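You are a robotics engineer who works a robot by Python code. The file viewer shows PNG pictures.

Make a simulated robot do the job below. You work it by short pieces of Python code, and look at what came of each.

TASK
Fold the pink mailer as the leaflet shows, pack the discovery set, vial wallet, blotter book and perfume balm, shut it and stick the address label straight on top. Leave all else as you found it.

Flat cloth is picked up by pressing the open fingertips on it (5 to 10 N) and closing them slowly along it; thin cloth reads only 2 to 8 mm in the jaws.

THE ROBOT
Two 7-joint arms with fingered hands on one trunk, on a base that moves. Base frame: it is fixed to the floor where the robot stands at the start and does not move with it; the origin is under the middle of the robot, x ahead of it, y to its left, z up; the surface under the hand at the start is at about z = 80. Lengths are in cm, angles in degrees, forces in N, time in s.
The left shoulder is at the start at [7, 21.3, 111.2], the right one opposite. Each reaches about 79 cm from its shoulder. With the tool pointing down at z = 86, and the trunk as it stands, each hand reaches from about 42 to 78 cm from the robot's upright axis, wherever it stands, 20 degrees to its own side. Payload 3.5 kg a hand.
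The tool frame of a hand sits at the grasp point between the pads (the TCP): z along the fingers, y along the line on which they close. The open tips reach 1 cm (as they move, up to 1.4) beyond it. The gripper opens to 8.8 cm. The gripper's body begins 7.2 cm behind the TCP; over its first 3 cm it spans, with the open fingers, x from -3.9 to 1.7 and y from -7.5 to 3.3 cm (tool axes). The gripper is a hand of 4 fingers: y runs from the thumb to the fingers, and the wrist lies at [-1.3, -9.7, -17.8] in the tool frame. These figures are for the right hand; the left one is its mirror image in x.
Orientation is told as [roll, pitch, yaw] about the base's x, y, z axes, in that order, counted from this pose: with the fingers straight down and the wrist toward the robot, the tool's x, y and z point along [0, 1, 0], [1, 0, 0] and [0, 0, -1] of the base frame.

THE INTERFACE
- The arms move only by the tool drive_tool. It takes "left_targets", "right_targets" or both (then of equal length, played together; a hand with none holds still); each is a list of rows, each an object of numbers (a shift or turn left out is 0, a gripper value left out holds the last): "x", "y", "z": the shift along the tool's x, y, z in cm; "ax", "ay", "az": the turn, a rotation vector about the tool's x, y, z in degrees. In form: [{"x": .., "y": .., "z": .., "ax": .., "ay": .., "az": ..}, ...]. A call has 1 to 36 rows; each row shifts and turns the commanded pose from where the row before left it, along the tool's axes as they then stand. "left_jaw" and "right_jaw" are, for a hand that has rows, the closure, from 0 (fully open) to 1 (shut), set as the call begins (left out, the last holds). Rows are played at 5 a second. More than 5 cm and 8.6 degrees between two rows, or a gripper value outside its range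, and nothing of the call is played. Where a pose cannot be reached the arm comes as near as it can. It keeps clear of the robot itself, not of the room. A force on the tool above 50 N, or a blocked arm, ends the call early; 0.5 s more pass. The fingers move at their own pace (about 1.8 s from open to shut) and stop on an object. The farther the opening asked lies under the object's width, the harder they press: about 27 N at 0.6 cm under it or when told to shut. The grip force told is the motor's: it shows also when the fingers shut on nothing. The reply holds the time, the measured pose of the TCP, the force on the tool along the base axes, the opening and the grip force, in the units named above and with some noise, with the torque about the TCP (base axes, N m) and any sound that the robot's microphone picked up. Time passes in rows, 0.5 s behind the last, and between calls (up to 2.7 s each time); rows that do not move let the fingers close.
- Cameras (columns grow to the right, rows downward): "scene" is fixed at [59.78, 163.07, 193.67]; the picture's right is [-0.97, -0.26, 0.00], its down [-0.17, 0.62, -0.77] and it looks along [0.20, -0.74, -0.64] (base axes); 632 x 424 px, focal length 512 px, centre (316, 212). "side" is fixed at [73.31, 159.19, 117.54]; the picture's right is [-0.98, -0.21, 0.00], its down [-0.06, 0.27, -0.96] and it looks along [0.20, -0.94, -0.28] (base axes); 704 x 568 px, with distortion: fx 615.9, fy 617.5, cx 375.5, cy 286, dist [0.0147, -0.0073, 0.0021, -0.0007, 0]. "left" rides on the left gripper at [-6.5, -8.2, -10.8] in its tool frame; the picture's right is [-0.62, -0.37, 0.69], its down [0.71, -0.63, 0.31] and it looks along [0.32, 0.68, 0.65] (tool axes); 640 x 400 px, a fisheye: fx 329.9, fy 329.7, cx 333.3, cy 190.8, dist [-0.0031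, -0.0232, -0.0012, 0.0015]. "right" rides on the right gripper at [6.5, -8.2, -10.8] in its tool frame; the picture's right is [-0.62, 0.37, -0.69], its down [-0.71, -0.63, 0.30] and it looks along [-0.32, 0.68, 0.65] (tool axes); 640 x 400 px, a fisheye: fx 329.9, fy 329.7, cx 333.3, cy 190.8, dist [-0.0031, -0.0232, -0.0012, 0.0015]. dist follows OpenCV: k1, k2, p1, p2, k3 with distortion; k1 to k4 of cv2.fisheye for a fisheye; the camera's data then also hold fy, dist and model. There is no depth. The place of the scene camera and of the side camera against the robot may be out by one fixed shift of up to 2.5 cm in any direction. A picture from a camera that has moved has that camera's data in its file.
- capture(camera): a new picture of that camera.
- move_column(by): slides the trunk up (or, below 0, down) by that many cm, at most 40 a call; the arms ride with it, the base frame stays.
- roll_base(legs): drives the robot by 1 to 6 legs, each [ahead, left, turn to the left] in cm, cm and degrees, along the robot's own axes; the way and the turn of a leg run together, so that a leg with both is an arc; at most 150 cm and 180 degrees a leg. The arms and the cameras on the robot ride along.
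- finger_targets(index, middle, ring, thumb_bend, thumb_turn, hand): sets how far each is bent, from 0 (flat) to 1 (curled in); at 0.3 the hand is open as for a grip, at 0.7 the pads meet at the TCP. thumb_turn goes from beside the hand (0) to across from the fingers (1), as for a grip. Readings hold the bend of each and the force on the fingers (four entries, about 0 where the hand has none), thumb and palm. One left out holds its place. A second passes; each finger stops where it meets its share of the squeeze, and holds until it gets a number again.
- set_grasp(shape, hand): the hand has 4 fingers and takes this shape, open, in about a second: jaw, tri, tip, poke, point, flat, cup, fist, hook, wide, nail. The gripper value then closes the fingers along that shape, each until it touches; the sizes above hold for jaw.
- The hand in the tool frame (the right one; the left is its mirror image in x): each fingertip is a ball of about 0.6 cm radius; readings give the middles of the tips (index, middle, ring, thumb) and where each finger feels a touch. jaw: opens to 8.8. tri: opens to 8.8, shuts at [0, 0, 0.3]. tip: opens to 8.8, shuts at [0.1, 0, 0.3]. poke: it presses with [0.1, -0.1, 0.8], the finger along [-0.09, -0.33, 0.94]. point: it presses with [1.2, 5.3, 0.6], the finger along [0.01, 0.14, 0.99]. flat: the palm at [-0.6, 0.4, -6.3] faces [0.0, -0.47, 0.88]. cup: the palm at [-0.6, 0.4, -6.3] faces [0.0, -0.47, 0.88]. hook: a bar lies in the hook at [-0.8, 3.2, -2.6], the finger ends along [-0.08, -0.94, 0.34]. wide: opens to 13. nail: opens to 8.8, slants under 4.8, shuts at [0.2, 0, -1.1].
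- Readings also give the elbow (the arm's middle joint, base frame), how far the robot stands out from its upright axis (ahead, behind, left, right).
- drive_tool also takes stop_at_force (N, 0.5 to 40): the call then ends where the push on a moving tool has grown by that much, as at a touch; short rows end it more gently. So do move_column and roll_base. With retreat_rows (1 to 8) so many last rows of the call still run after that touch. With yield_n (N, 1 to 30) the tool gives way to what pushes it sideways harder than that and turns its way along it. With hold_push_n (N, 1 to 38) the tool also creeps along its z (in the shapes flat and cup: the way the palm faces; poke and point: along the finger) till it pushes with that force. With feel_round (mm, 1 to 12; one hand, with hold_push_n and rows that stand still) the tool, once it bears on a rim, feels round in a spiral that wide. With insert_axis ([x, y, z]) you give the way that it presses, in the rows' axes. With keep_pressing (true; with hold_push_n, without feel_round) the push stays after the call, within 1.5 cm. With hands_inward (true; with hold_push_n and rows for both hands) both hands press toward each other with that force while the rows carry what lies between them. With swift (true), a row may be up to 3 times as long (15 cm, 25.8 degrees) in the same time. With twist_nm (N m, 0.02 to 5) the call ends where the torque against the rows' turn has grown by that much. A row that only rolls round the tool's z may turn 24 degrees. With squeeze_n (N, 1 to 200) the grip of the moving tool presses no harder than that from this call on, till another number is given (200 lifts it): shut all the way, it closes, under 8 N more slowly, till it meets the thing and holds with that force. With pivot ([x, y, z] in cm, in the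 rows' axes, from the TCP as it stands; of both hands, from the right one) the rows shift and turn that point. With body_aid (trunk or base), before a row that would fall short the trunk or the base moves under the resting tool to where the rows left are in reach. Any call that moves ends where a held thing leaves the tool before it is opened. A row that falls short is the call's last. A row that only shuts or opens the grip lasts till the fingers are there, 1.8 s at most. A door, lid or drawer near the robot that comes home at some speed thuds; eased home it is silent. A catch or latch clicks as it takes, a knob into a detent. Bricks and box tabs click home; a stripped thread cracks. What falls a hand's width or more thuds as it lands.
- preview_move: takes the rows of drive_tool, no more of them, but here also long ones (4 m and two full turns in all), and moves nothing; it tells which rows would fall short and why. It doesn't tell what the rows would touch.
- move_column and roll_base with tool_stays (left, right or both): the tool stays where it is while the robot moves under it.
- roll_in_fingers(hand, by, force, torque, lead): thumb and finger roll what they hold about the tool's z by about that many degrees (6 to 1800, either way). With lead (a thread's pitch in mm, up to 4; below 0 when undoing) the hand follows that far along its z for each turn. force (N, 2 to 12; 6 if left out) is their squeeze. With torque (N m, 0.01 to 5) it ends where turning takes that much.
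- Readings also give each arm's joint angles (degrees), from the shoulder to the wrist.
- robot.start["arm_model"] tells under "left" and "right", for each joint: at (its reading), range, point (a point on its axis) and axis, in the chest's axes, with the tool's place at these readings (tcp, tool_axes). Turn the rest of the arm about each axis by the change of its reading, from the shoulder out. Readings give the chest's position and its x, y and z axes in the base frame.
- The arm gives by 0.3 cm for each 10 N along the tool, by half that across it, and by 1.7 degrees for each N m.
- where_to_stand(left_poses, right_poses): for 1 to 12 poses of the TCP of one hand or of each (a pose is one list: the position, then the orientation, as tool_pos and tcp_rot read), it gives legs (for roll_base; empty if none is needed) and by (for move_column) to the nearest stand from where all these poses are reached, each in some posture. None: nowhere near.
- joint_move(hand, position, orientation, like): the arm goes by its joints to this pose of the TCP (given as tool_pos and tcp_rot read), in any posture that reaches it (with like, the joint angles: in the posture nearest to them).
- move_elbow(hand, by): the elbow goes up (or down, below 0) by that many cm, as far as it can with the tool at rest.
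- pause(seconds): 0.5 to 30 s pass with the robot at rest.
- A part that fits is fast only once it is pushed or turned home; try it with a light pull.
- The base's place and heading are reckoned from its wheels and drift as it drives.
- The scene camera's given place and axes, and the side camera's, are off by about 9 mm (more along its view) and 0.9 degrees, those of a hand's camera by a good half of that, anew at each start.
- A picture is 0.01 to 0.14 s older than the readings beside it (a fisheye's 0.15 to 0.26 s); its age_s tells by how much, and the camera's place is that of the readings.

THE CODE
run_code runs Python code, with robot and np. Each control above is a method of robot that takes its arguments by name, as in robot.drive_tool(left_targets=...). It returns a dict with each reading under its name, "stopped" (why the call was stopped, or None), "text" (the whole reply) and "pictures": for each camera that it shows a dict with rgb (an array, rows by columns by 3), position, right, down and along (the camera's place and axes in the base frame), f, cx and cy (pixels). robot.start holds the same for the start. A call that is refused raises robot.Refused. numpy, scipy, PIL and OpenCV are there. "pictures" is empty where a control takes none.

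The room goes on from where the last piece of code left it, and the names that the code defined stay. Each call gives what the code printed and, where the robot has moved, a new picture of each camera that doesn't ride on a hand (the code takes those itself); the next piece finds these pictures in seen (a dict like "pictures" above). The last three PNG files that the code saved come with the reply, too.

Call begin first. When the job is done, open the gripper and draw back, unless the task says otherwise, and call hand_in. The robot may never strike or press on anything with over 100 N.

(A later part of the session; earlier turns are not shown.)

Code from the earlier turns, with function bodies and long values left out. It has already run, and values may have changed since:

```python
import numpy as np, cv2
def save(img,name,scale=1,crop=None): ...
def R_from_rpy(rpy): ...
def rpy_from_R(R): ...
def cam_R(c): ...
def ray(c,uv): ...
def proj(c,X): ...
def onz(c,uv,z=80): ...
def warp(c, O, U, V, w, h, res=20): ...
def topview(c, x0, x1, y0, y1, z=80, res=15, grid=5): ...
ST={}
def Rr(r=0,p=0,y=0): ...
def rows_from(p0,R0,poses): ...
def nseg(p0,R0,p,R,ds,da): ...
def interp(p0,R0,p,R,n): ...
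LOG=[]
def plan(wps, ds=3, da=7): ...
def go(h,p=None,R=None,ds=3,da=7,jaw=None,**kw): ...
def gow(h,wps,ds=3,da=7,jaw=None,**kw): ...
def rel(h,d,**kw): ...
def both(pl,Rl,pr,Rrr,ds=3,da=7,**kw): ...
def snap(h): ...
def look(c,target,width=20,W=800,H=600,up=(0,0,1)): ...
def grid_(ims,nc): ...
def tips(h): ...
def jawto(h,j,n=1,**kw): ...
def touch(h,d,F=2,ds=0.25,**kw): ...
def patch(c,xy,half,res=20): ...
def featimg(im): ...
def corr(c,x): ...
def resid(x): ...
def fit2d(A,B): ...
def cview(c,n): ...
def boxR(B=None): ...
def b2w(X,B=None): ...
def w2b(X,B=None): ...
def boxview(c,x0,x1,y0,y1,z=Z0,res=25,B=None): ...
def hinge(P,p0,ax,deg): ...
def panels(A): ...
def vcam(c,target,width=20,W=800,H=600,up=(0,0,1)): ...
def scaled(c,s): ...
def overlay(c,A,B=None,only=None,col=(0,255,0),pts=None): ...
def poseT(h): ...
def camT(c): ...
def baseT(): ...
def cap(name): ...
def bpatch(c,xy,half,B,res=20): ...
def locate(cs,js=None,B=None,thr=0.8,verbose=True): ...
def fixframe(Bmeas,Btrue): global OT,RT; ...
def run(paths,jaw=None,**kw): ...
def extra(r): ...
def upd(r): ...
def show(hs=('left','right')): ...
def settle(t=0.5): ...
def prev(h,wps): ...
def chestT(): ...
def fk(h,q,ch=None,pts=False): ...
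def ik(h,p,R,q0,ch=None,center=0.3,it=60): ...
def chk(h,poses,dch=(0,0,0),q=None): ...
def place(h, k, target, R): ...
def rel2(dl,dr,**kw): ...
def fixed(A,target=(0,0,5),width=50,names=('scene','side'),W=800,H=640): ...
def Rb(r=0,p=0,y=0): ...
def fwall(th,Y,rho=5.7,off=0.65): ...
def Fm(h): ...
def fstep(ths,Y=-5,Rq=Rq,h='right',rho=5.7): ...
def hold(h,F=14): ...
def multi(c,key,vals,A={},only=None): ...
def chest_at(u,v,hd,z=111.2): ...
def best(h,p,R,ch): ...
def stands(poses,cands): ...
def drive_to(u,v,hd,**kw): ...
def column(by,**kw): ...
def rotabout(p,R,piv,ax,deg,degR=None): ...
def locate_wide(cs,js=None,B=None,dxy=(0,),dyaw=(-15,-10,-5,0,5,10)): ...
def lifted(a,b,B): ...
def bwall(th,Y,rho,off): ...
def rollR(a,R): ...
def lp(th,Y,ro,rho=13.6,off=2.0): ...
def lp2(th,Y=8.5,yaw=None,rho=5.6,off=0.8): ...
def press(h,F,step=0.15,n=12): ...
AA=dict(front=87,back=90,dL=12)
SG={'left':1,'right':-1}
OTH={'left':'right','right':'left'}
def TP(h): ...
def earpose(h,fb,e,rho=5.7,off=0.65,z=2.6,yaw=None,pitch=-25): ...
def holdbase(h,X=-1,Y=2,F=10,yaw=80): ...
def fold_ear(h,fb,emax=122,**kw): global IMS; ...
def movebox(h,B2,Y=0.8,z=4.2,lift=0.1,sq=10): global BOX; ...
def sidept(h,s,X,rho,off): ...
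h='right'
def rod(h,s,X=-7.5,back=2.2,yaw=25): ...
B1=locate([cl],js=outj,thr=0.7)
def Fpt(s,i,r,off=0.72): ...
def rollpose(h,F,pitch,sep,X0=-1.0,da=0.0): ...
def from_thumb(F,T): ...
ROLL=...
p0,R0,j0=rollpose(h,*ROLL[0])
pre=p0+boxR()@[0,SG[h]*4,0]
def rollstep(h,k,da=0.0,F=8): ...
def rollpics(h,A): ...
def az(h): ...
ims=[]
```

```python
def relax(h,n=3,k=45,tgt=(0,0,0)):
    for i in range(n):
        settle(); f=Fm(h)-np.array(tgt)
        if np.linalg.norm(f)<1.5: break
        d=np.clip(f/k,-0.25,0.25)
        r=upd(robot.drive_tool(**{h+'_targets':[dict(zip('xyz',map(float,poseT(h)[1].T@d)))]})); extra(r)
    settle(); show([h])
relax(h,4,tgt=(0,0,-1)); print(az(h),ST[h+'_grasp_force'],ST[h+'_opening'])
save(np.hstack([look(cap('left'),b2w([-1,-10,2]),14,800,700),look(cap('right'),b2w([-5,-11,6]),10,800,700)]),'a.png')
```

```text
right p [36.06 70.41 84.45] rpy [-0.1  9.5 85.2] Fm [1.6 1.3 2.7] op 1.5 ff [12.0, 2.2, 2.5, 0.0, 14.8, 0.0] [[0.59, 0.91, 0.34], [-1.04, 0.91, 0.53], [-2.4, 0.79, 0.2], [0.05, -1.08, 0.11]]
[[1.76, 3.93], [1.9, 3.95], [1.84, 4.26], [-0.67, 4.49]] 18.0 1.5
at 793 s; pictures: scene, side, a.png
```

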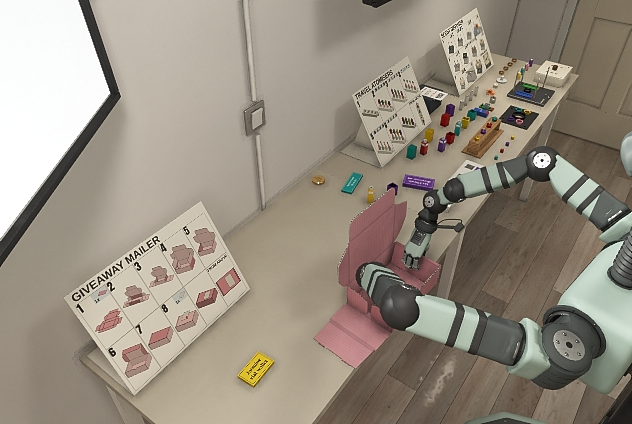

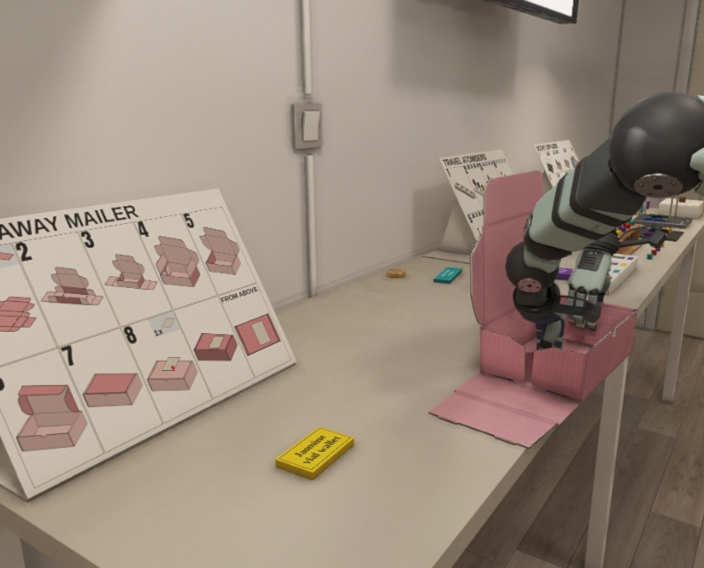

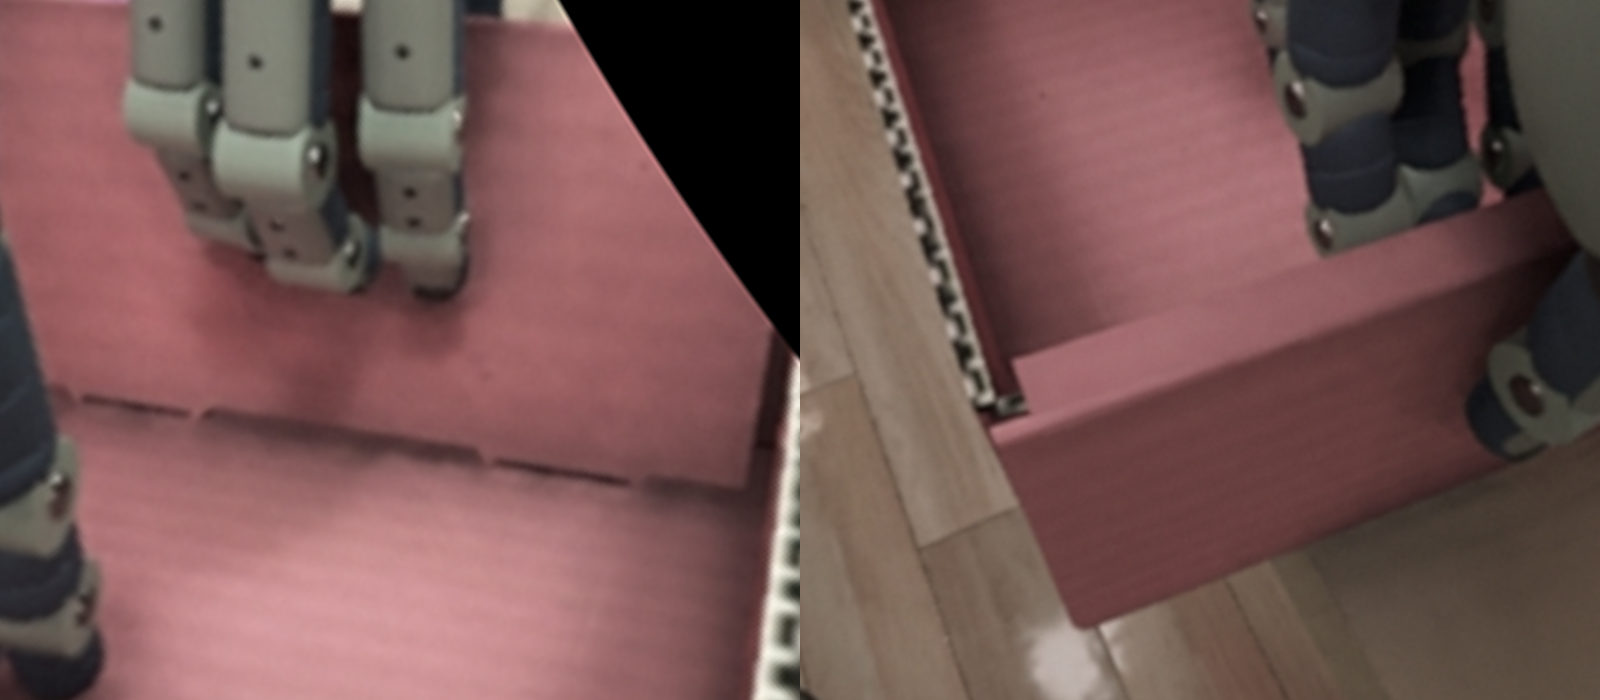

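```python
r=jawto(h,1.0,3); extra(r); settle(); show([h]); print(az(h),ST[h+'_grasp_force'])
relax(h,4,tgt=(0,0,-2)); print(az(h),ST[h+'_grasp_force'],ST[h+'_opening'])
save(np.hstack([overlay(vcam(cap('left'),b2w([-1,-10,2]),14,800,700),AA,only=['base','slot0R','slot1R']),look(cap('right'),b2w([-5,-11,6]),10,800,700)]),'a.png')
```

```text
>> heard: click, click
right p [36.12 70.24 84.13] rpy [ 0.1  9.8 85.1] Fm [ 1.1 -2.7  1.2] op 0.65 ff [15.8, 3.9, 0.8, 0.1, 23.3, 0.0] [[0.49, 0.28, 0.29], [-0.93, 0.35, 0.3], [-2.3, 0.19, -0.03], [0.08, -0.67, 0.11]]
[[0.96, 3.88], [1.21, 3.79], [1.3, 4.03], [-0.59, 4.07]] 27.1
right p [36.1  70.21 84.32] rpy [ 0.   9.7 85.1] Fm [ 0.7 -1.8 -0.1] op 0.58 ff [15.1, 4.3, 1.2, 0.1, 21.9, 0.0] [[0.45, 0.26, 0.33], [-0.92, 0.31, 0.31], [-2.13, 0.16, 0.04], [0.03, -0.69, 0.13]]
[[1.13, 3.93], [1.18, 3.98], [1.26, 4.22], [-0.51, 4.32]] 27.0 0.58
at 804 s; pictures: scene, side, a.png
```

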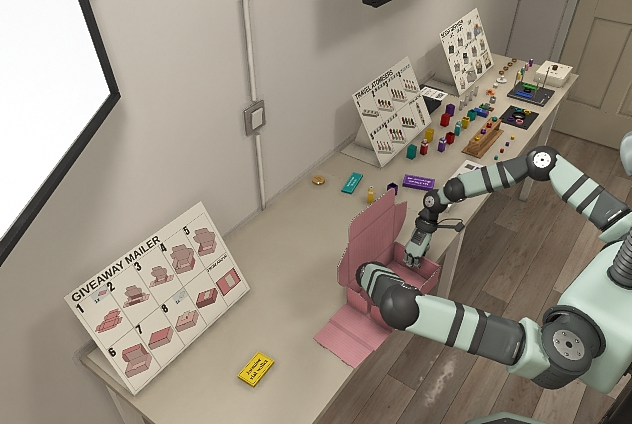

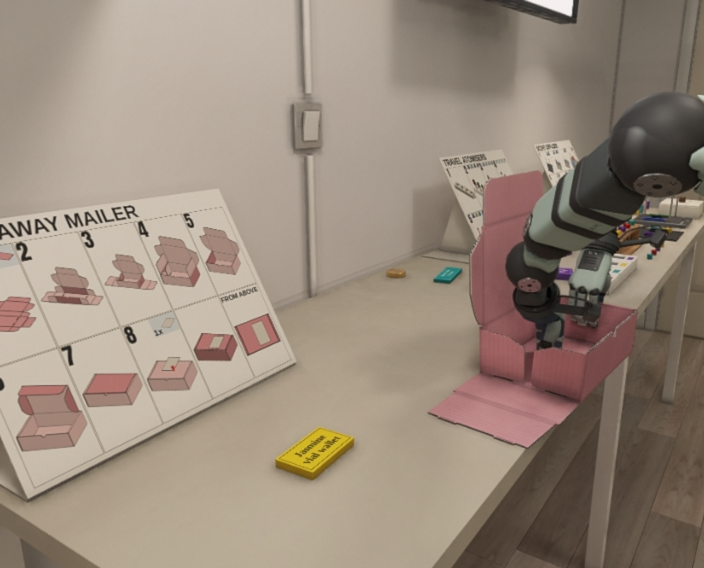

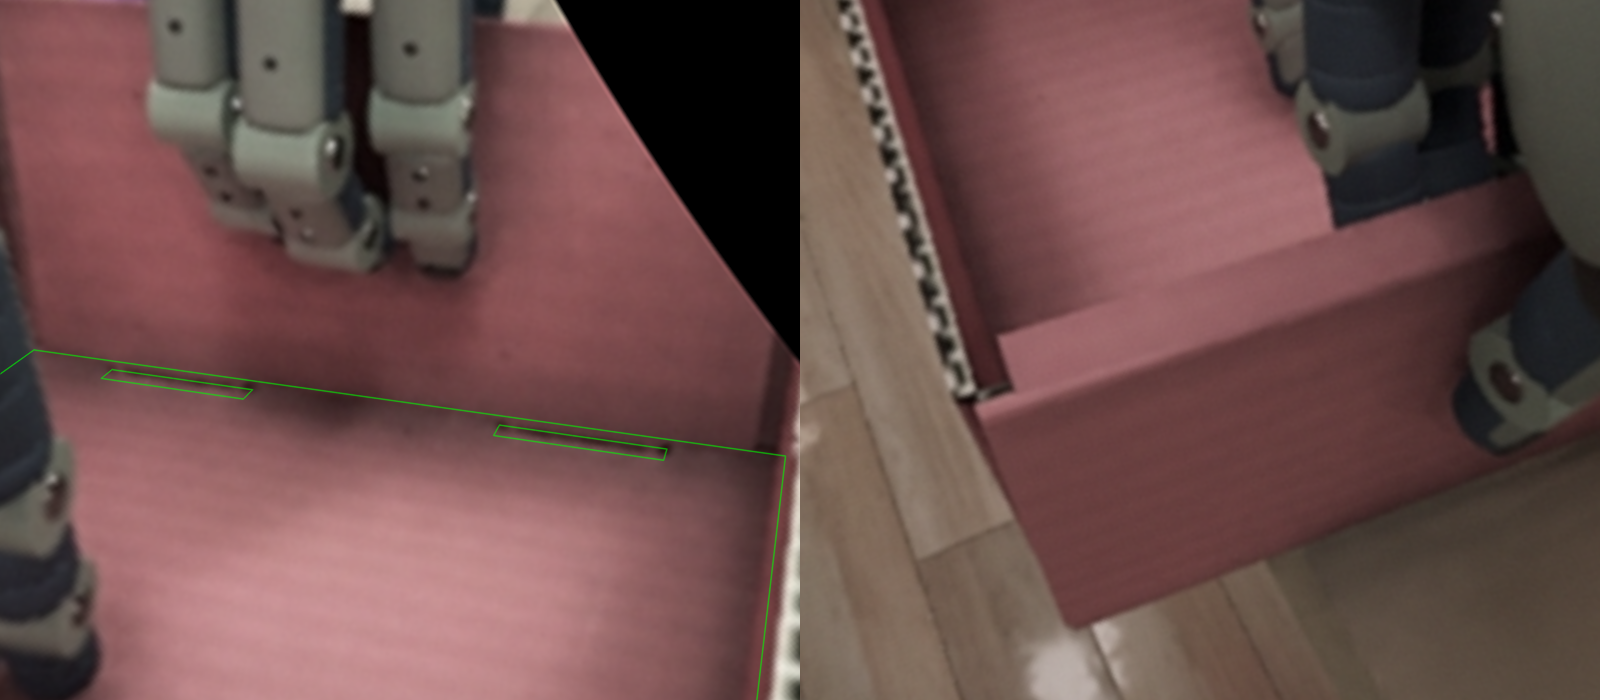

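```python
AA.update(sR=90,iR=180,back=86)
gow('left',[(poseT('left')[0]+[0,0,12],None),(b2w([-1,20,14]),Rb(0,0,-75))],ds=2.5); settle(); show(['right'])
p0,R0=poseT(h); pb=w2b(p0); Rbx=boxR().T@R0; B2=np.array([38.3,81.5,4.5])
gow(h,[(b2w(pb,B2)+[0,0,0.05],boxR(B2)@Rbx)],ds=0.4,da=1.5,stop_at_force=8); settle(); show([h])
r=jawto(h,0.7,2); extra(r); settle(); show([h]); r=jawto(h,0.5,2); extra(r)
BOX=B2; rel(h,[0,0,8],ds=2); go(h,b2w([-1,-20,14]),Rb(0,0,75)); settle()
cl,cr=cap('left'),cap('right'); BOX=locate_wide([cl],js=[6,7],dyaw=(-6,-4,-2,0,2))
save(np.hstack([overlay(scaled(cl,1.25),AA),overlay(scaled(cr,1.25),AA)]),'b.png')
save(np.hstack([look(cl,b2w([0,-6,3]),26,800,700),look(cr,b2w([0,-6,3]),30,800,700)]),'a.png')
```

```text
right p [36.16 70.19 84.45] rpy [ 0.   9.7 85.1] Fm [ 0.1 -0.2  0.2] op 0.67 ff [16.6, 3.9, 1.6, 0.0, 22.1, 0.0] [[0.55, 0.36, 0.29], [-0.91, 0.29, 0.21], [-2.3, 0.16, -0.11], [-0.03, -0.72, 0.15]]
right p [38.17 70.13 84.44] rpy [ 0.2  9.7 94.3] Fm [-0.  -0.1  0.2] op 0.67 ff [16.9, 3.9, 1.3, 0.0, 21.9, 0.1] [[0.65, 0.31, 0.3], [-0.88, 0.36, 0.18], [-2.19, 0.16, -0.11], [0.01, -0.7, 0.18]]
  >> heard: click, click
right p [38.16 70.13 84.44] rpy [ 0.2  9.8 94.4] Fm [ 0.2  0.3 -0.1] op 2.47 ff [0.0, 0.1, 0.1, 0.0, 0.1, 0.1] 
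wide (0.526968777179718, array([37.15, 89.46,  2.5 ]))
locate: too few 0
at 819 s; pictures: scene, side, b.png, a.png
```

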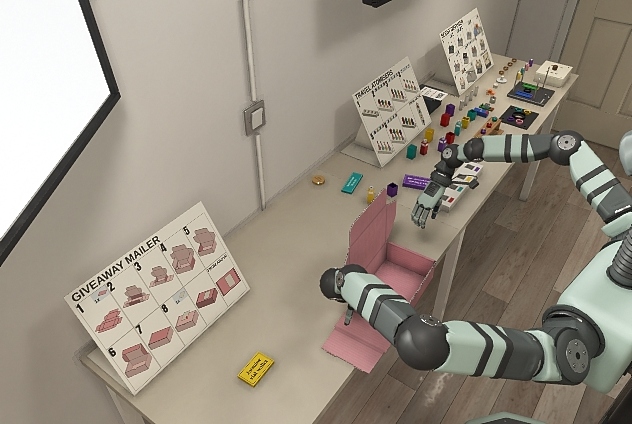

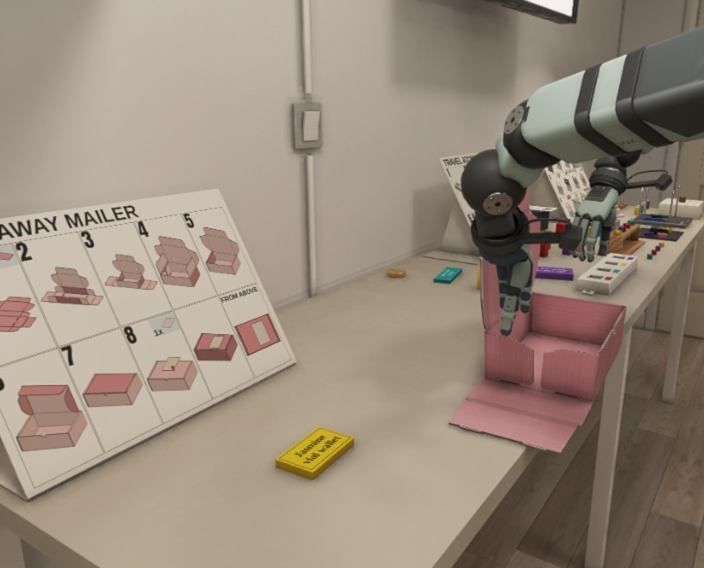

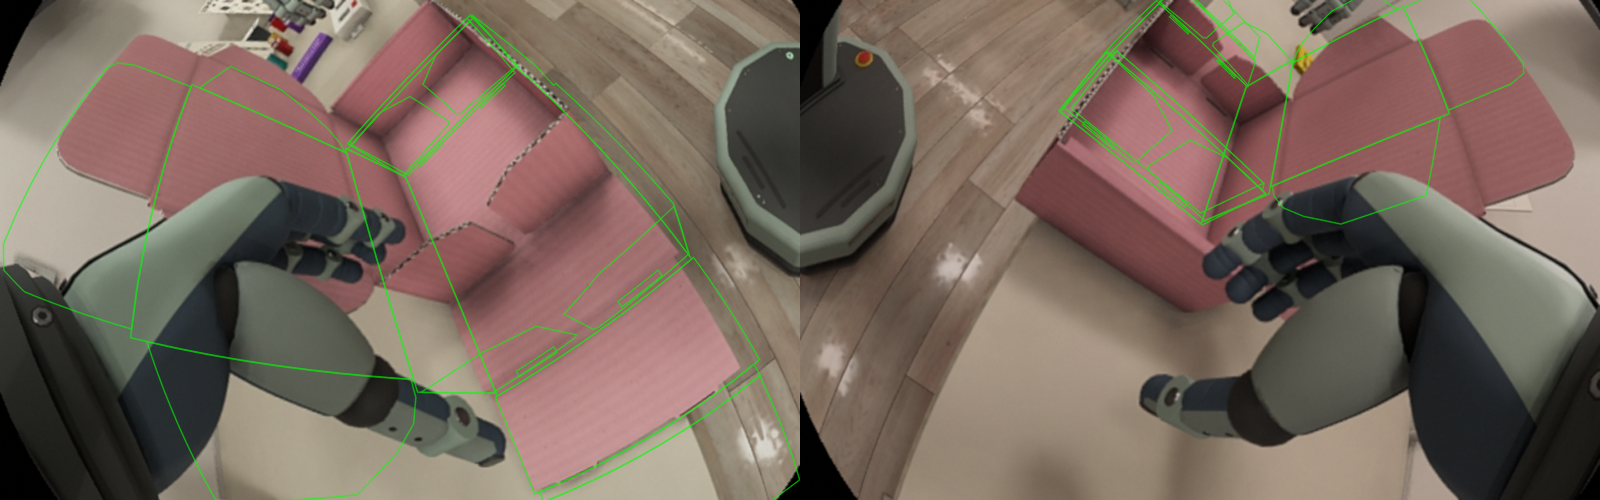

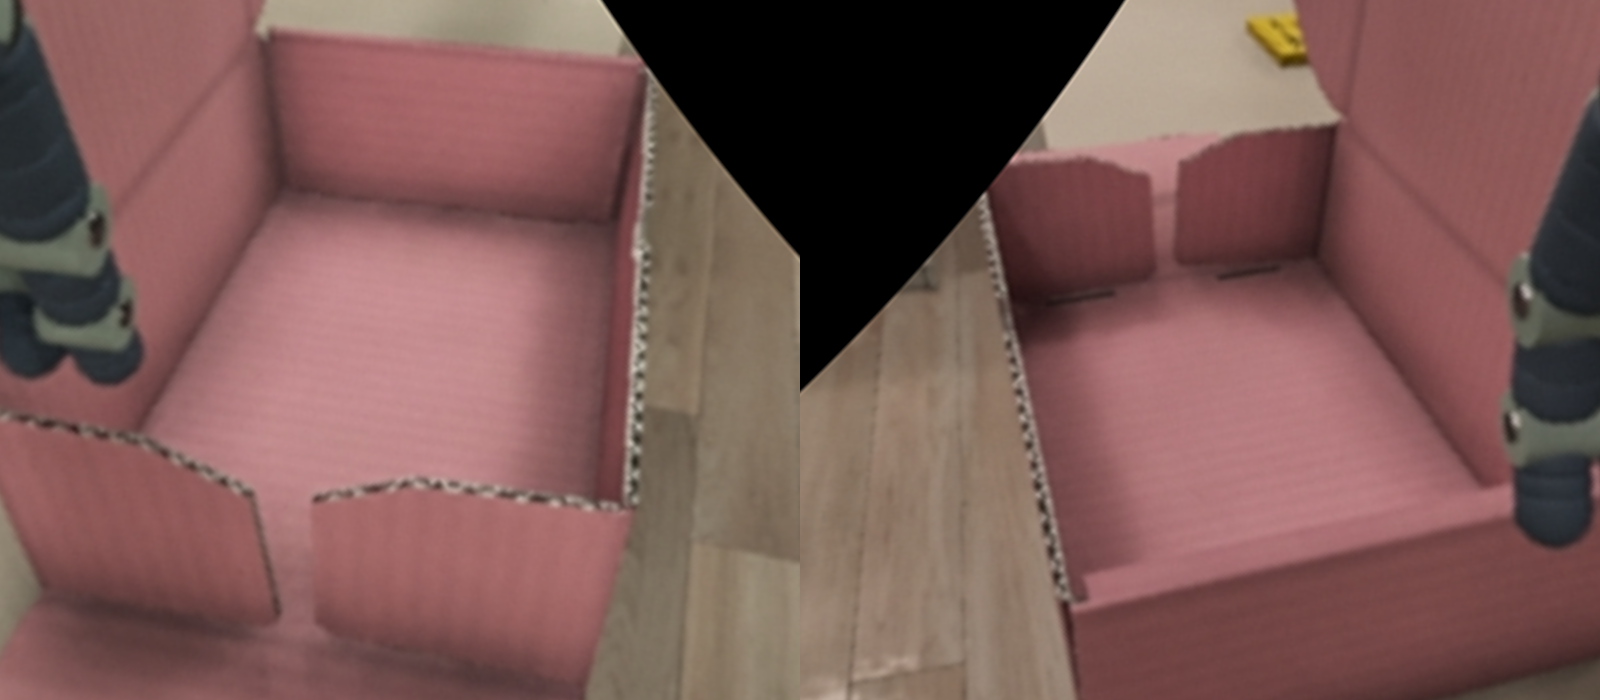

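```python
BOX=B2.copy(); BOX=locate([cl,cap('side'),cap('scene')],js=[6,7],thr=0.65)
save(np.hstack([overlay(vcam(cl,b2w([0,-3,3]),30,800,700),AA),overlay(vcam(cr,b2w([0,-3,3]),34,800,700),AA)]),'a.png')
save(np.hstack([overlay(vcam(cl,b2w([0,-11,1]),18,800,500),AA,only=['slot0R','slot1R','base']),look(cl,b2w([0,-11,1]),18,800,500)]),'b.png')
```

```text
locate [38.52 81.38  3.23] n 4 / 5 rms 0.148
at 819 s; pictures: a.png, b.png
```

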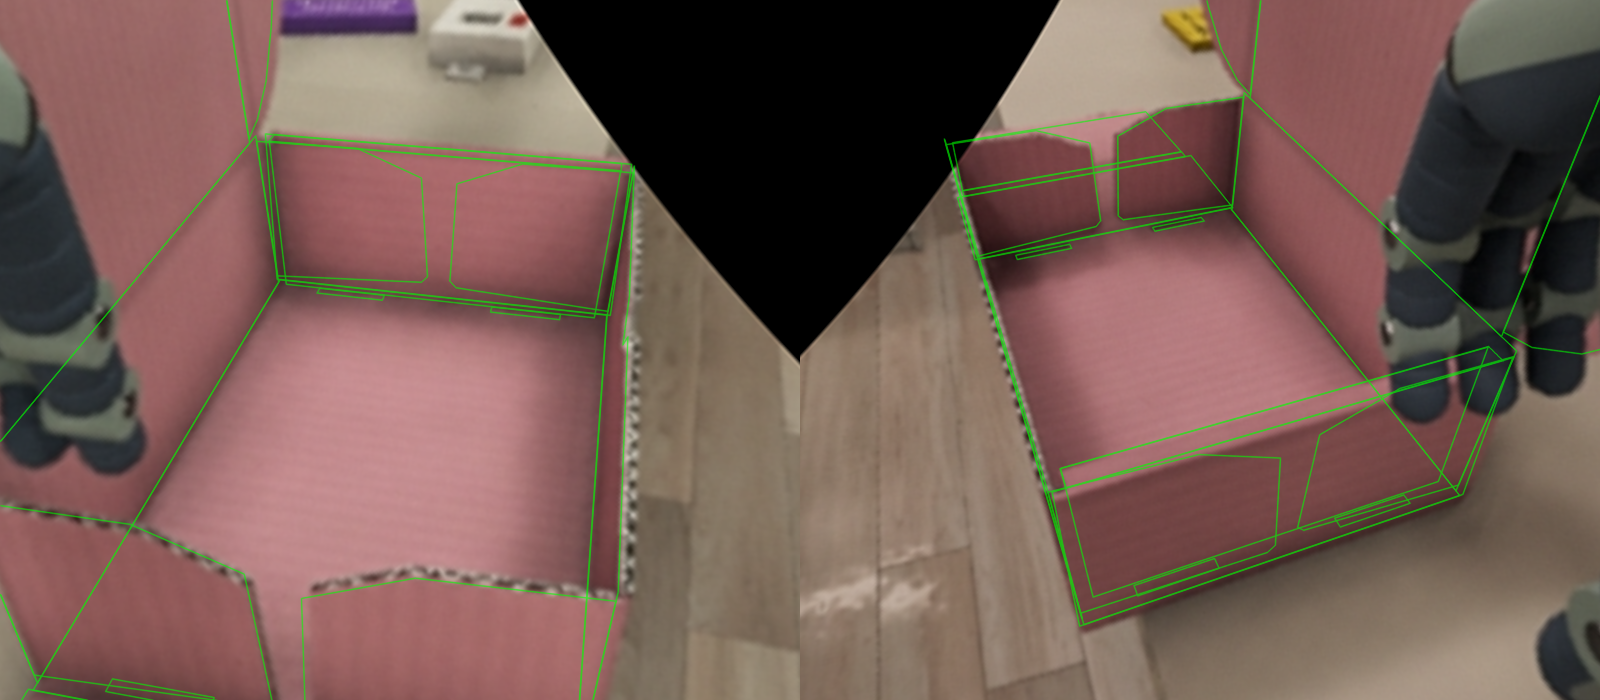

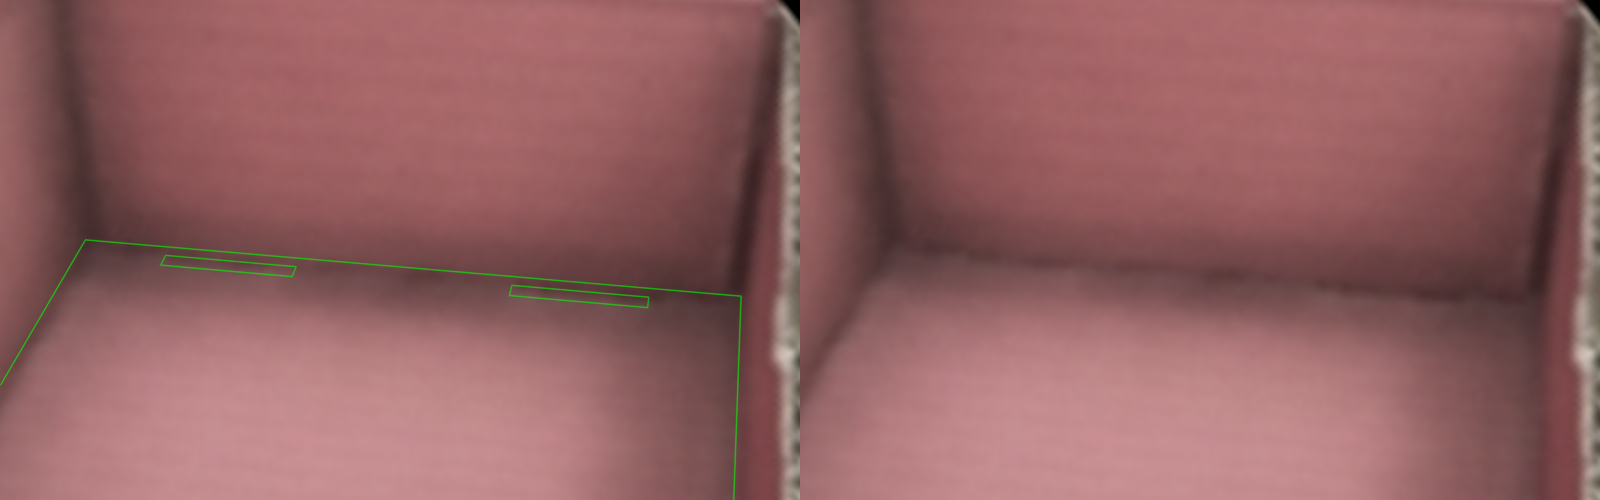

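```python
h='left'
drive_to(-16,81,10)
upd(robot.set_grasp(shape='point',hand='left'))
both(b2w([-2,26,16]),Rb(0,0,-75),b2w([-1,-16,16]),Rb(0,0,75)); settle()
cl,cr=cap('left'),cap('right'); Bh=locate([cl],js=[6,7],thr=0.65); Bs=locate([cap('side'),cap('scene')],js=[6,7],thr=0.65)
save(np.hstack([overlay(scaled(cl,1.25),AA),overlay(scaled(cr,1.25),AA)]),'b.png')
save(np.hstack([multi(vcam(cl,b2w([7,13,13]),22,800,700),'dL',[0,12],A=AA,only=['dL','lid']),multi(vcam(cap('scene'),b2w([7,8,13]),30,800,700),'dL',[0,12],A=AA,only=['dL','lid','dR','tuck'])]),'a.png')
```

```text
base [-16.19  81.29  10.29]
locate [38.05 81.55  2.83] n 2 / 2 rms 0.05
locate [38.11 81.47  2.33] n 4 / 4 rms 0.19
at 825 s; pictures: scene, side, b.png, a.png
```

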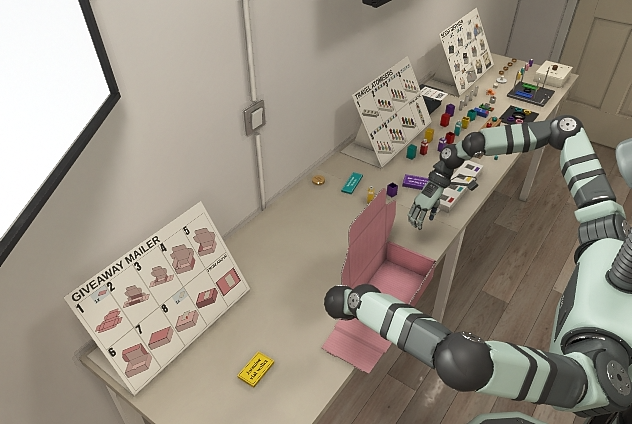

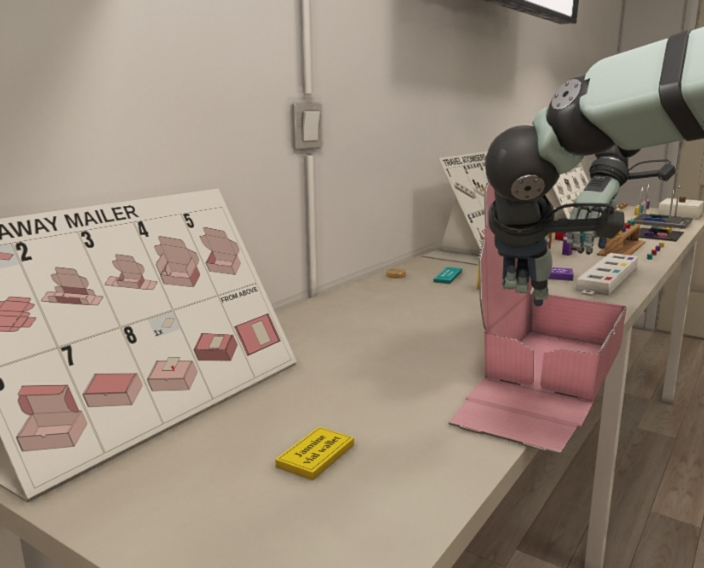

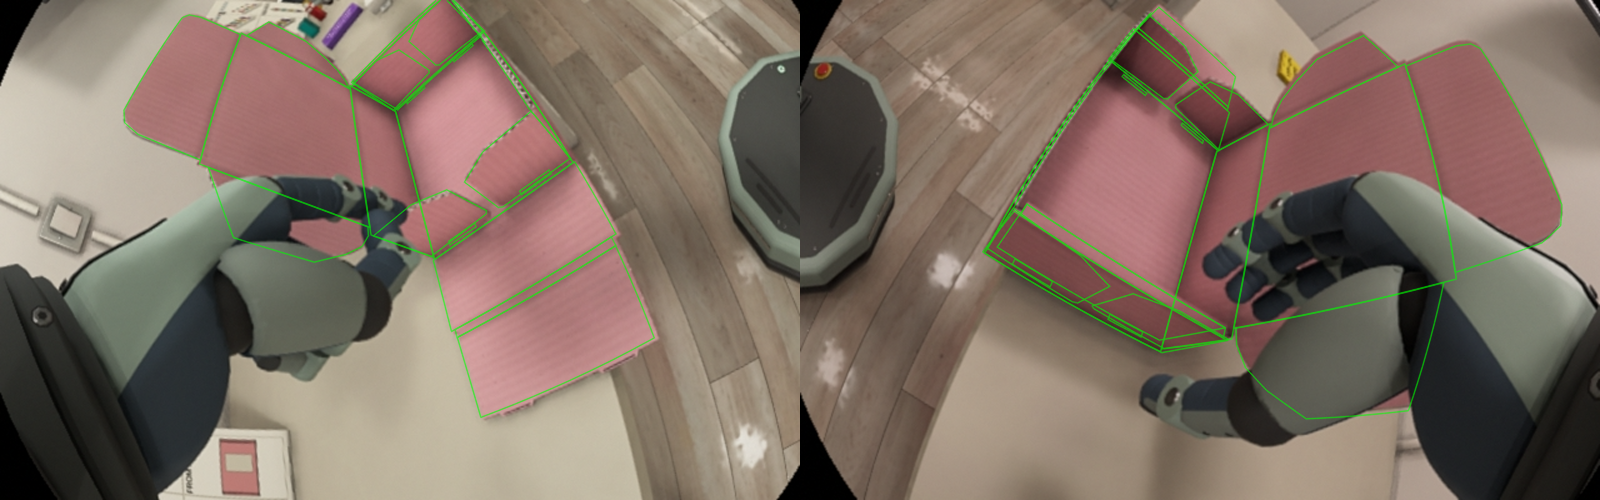

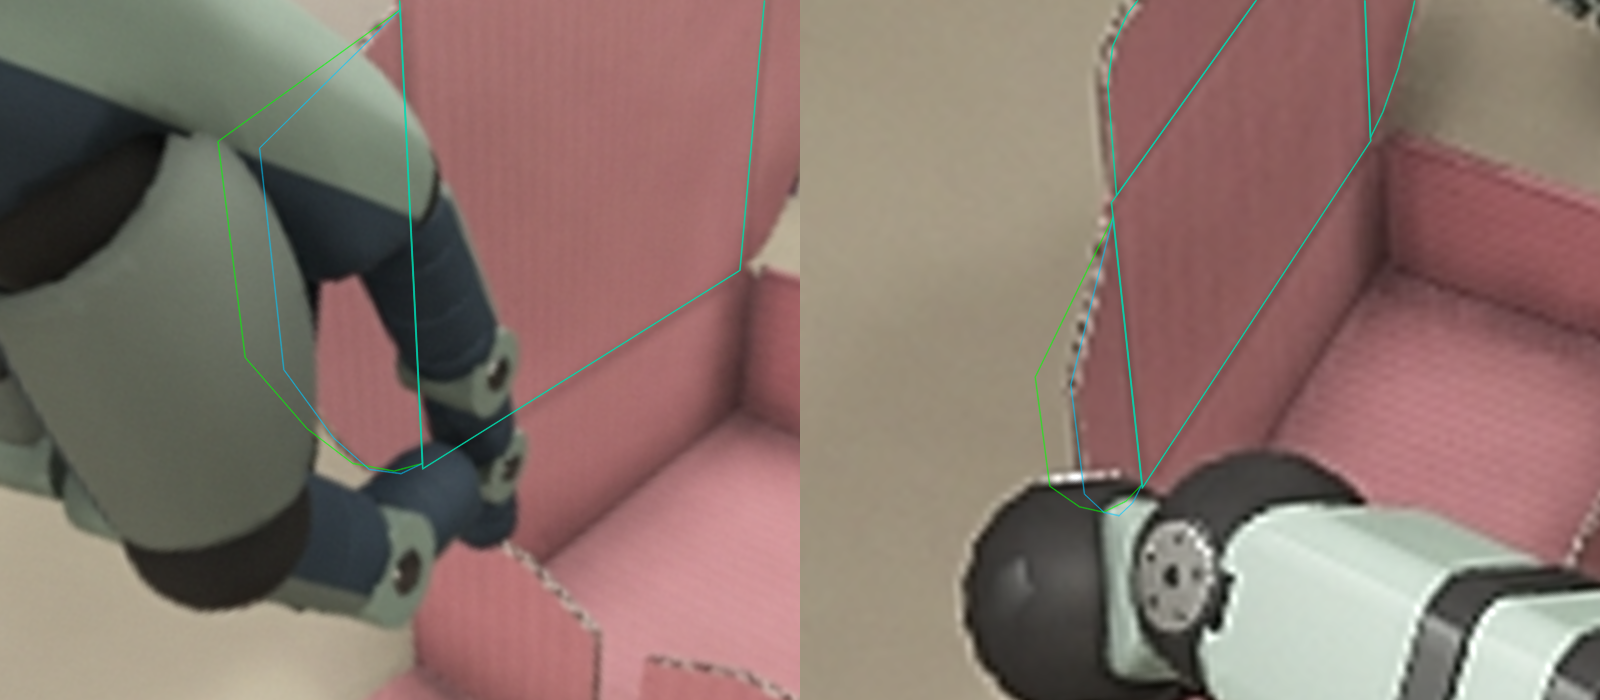

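```python
BOX=np.array([38.3,81.5,2.9]); AA.update(dL=11)
holdbase('right',X=1.0,Y=2.0,F=13)
p0,R0=rod(h,-12); pre=p0+boxR()@[-4.5,1,0]
wp=[(pre+[2,3,14],R0),(pre+[0,0,7],R0),(pre,R0),(p0,R0)]
pth=[rod(h,s) for s in range(0,91,10)]
if prev(h,wp+pth):
    gow(h,wp[:3],ds=2.5); r=gow(h,wp[3:],ds=1,stop_at_force=3); settle(); show(); print(w2b(tips(h)),tips(h)[0])
    if not r['stopped']:
        for ss in ([0,10,20],[30,45],[55,66]):
            r=gow(h,[rod(h,s) for s in ss],ds=0.5,stop_at_force=6); settle(); print(ss[-1],end=' '); show([h])
            if r['stopped']: break
    save(np.hstack([overlay(vcam(cap('left'),b2w([-3,14,7]),26,800,700),{**AA,'sL':62}),look(cap('side'),b2w([5,15,11]),18,800,700)]),'a.png')
    save(look(cap('right'),b2w([6,14,10]),16,800,700),'b.png')
```

```text
>> stopped in row 10 (right hand): the force on the tool changed by as much as was asked; the commanded pose now lies on the row's line, as far along as the tool got
right p [39.4  79.53 81.18] rpy [-0.4 -1.6 83.1] Fm [-1.7 -3.2 14.6] op 7.98 ff [0.0, 9.7, 0.1, 0.0, 4.5, 0.0] [None, [-0.69, 5.24, 1.0], None, [0.28, -5.33, 0.59]]
PREV every row is in reach
left p [ 28.9  100.17  72.98] rpy [ -0.1 -50.1 -21.9] Fm [-0.2  0.3 -0.2] op 0.0 ff [0.1, 0.0, 0.1, 0.0, 0.0, 0.2] 
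right p [39.4  79.5  81.18] rpy [-0.2 -1.5 83.1] Fm [-1.4 -3.  13.6] op 7.98 ff [0.0, 9.0, 0.0, 0.0, 5.1, 0.0] [None, [-0.72, 5.31, 0.97], None, [0.28, -5.25, 0.83]]
[[ -5.87  16.66  -2.96]
 [-11.81  21.49  -4.39]
 [-11.73  22.97  -4.32]
 [ -9.14  17.79  -3.62]] [31.59 97.84 77.04]
20 left p [ 29.1  100.45  75.82] rpy [ -0.  -50.2 -22. ] Fm [-0.5 -0.4 -2.2] op 8.06 ff [2.2, 0.1, 0.0, 0.1, 0.1, 0.0] [[-1.15, 5.18, -2.86], None, None, None]
45 left p [29.01 99.47 78.34] rpy [ -0.3 -50.1 -21.9] Fm [-0.2  1.1 -2.2] op 8.06 ff [2.3, 0.1, 0.0, 0.1, 0.0, 0.0] [[-1.49, 5.43, -2.32], None, None, None]
66 left p [29.1  98.4  79.82] rpy [ -0.1 -49.7 -21.7] Fm [ 0.   2.2 -2.2] op 8.06 ff [2.5, 0.1, 0.0, 0.0, 0.0, 0.1] [[-1.59, 5.69, -0.28], None, None, None]
at 855 s; pictures: scene, side, a.png, b.png
```

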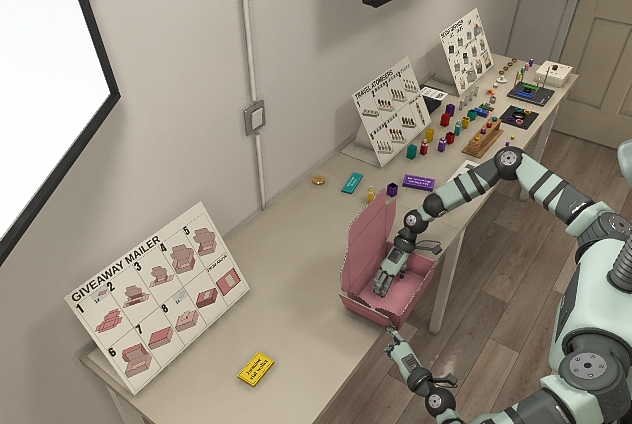

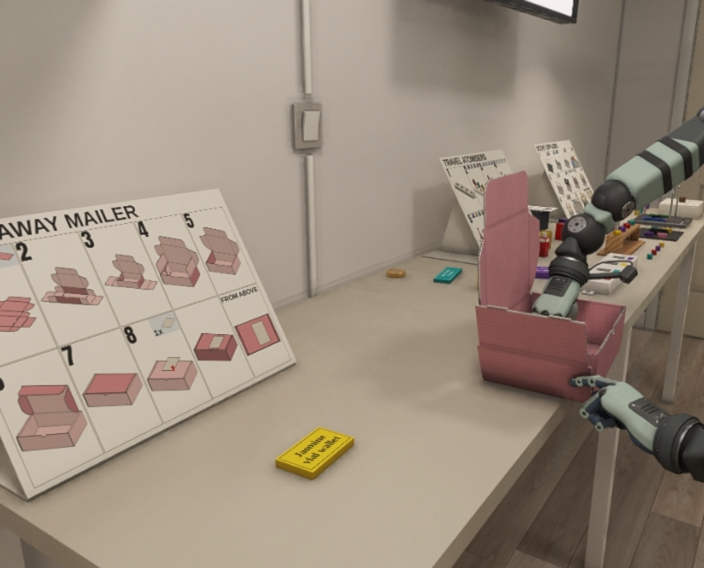

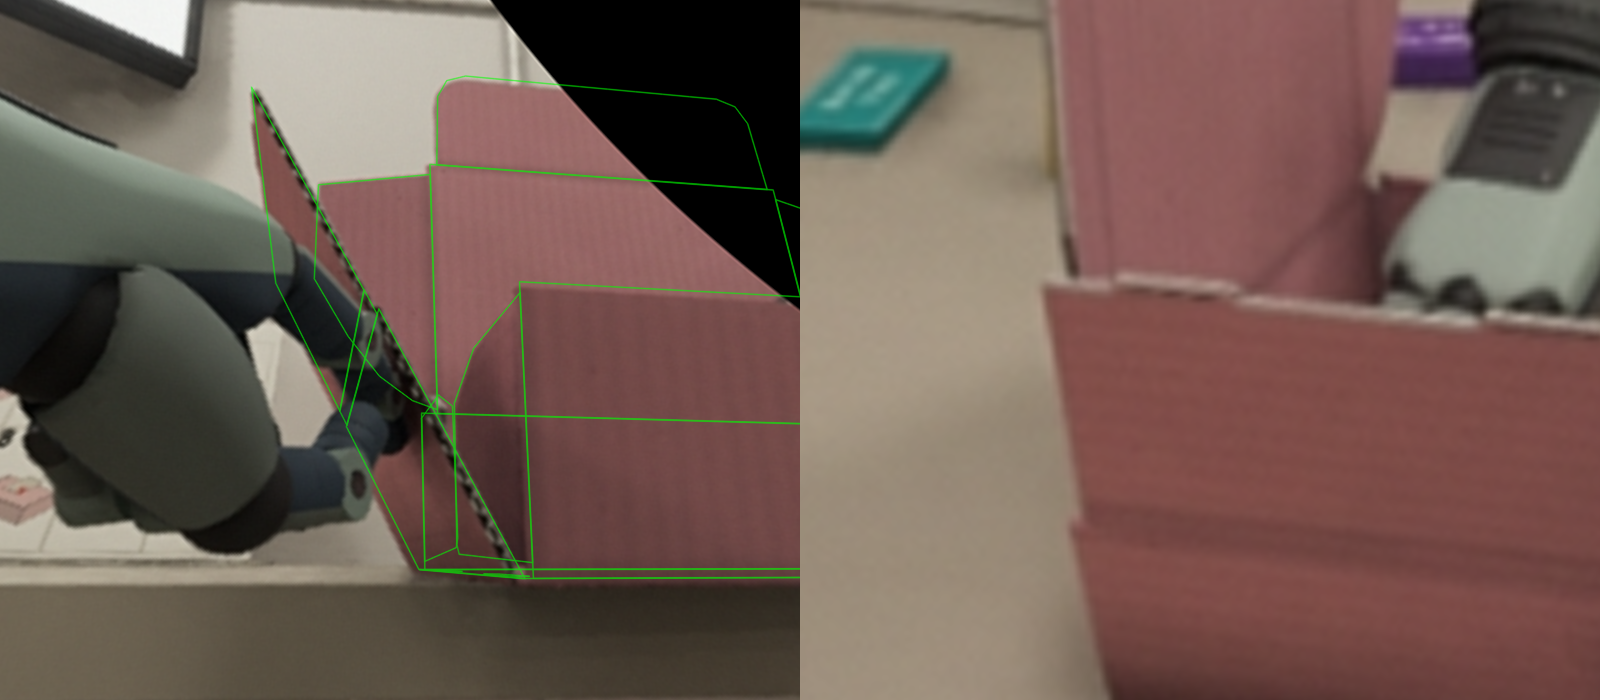

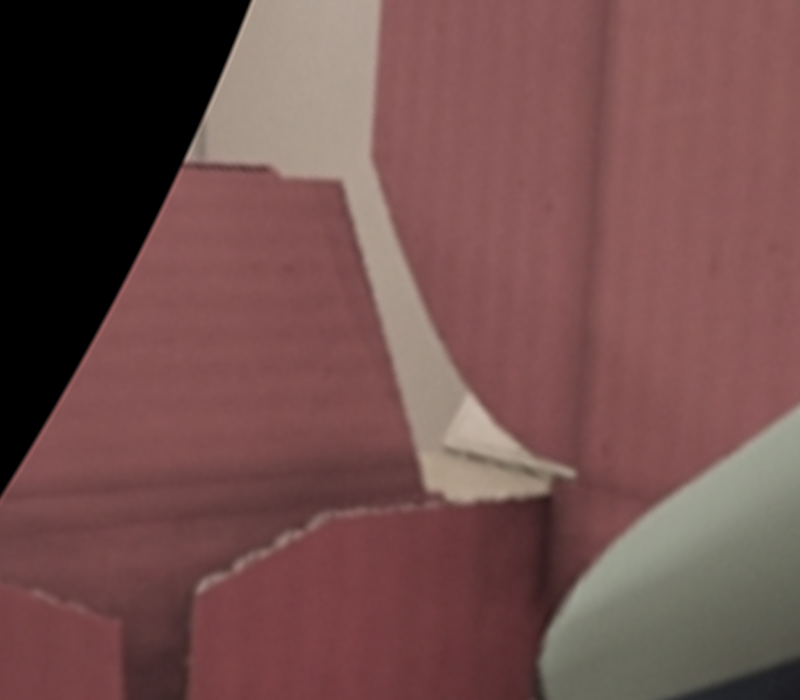

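```python
ims=[];ims2=[]
for s in (72,77,82):
    r=gow(h,[rod(h,s)],ds=0.3,stop_at_force=4); settle(); print(s,end=' '); show([h])
    ims.append(look(cap('right'),b2w([6,15,12]),12,540,500)); ims2.append(look(cap('left'),b2w([-6,14,9]),20,540,500))
    if r['stopped'] or ST[h+'_finger forces'][0]>4.5: break
save(np.vstack([np.hstack(ims),np.hstack(ims2)]),'a.png')
```

```text
72 left p [29.15 97.74 80.14] rpy [  0.2 -50.  -22.4] Fm [ 0.1  2.9 -0.2] op 8.06 ff [3.2, 0.0, 0.0, 0.1, 0.1, 0.0] [[-1.45, 5.71, 0.26], None, None, None]
77 left p [29.16 97.28 80.52] rpy [  0.3 -49.9 -22.2] Fm [-0.1  5.1 -2. ] op 8.07 ff [4.3, 0.1, 0.0, 0.1, 0.0, 0.0] [[-1.5, 5.61, 0.49], None, None, None]
82 left p [29.06 96.71 80.46] rpy [ -0.4 -50.2 -21.8] Fm [-2.2  5.3 -2.8] op 8.07 ff [6.5, 0.0, 0.0, 0.0, 0.0, 0.1] [[-1.45, 5.59, 0.54], None, None, None]
at 863 s; pictures: scene, side, a.png
```

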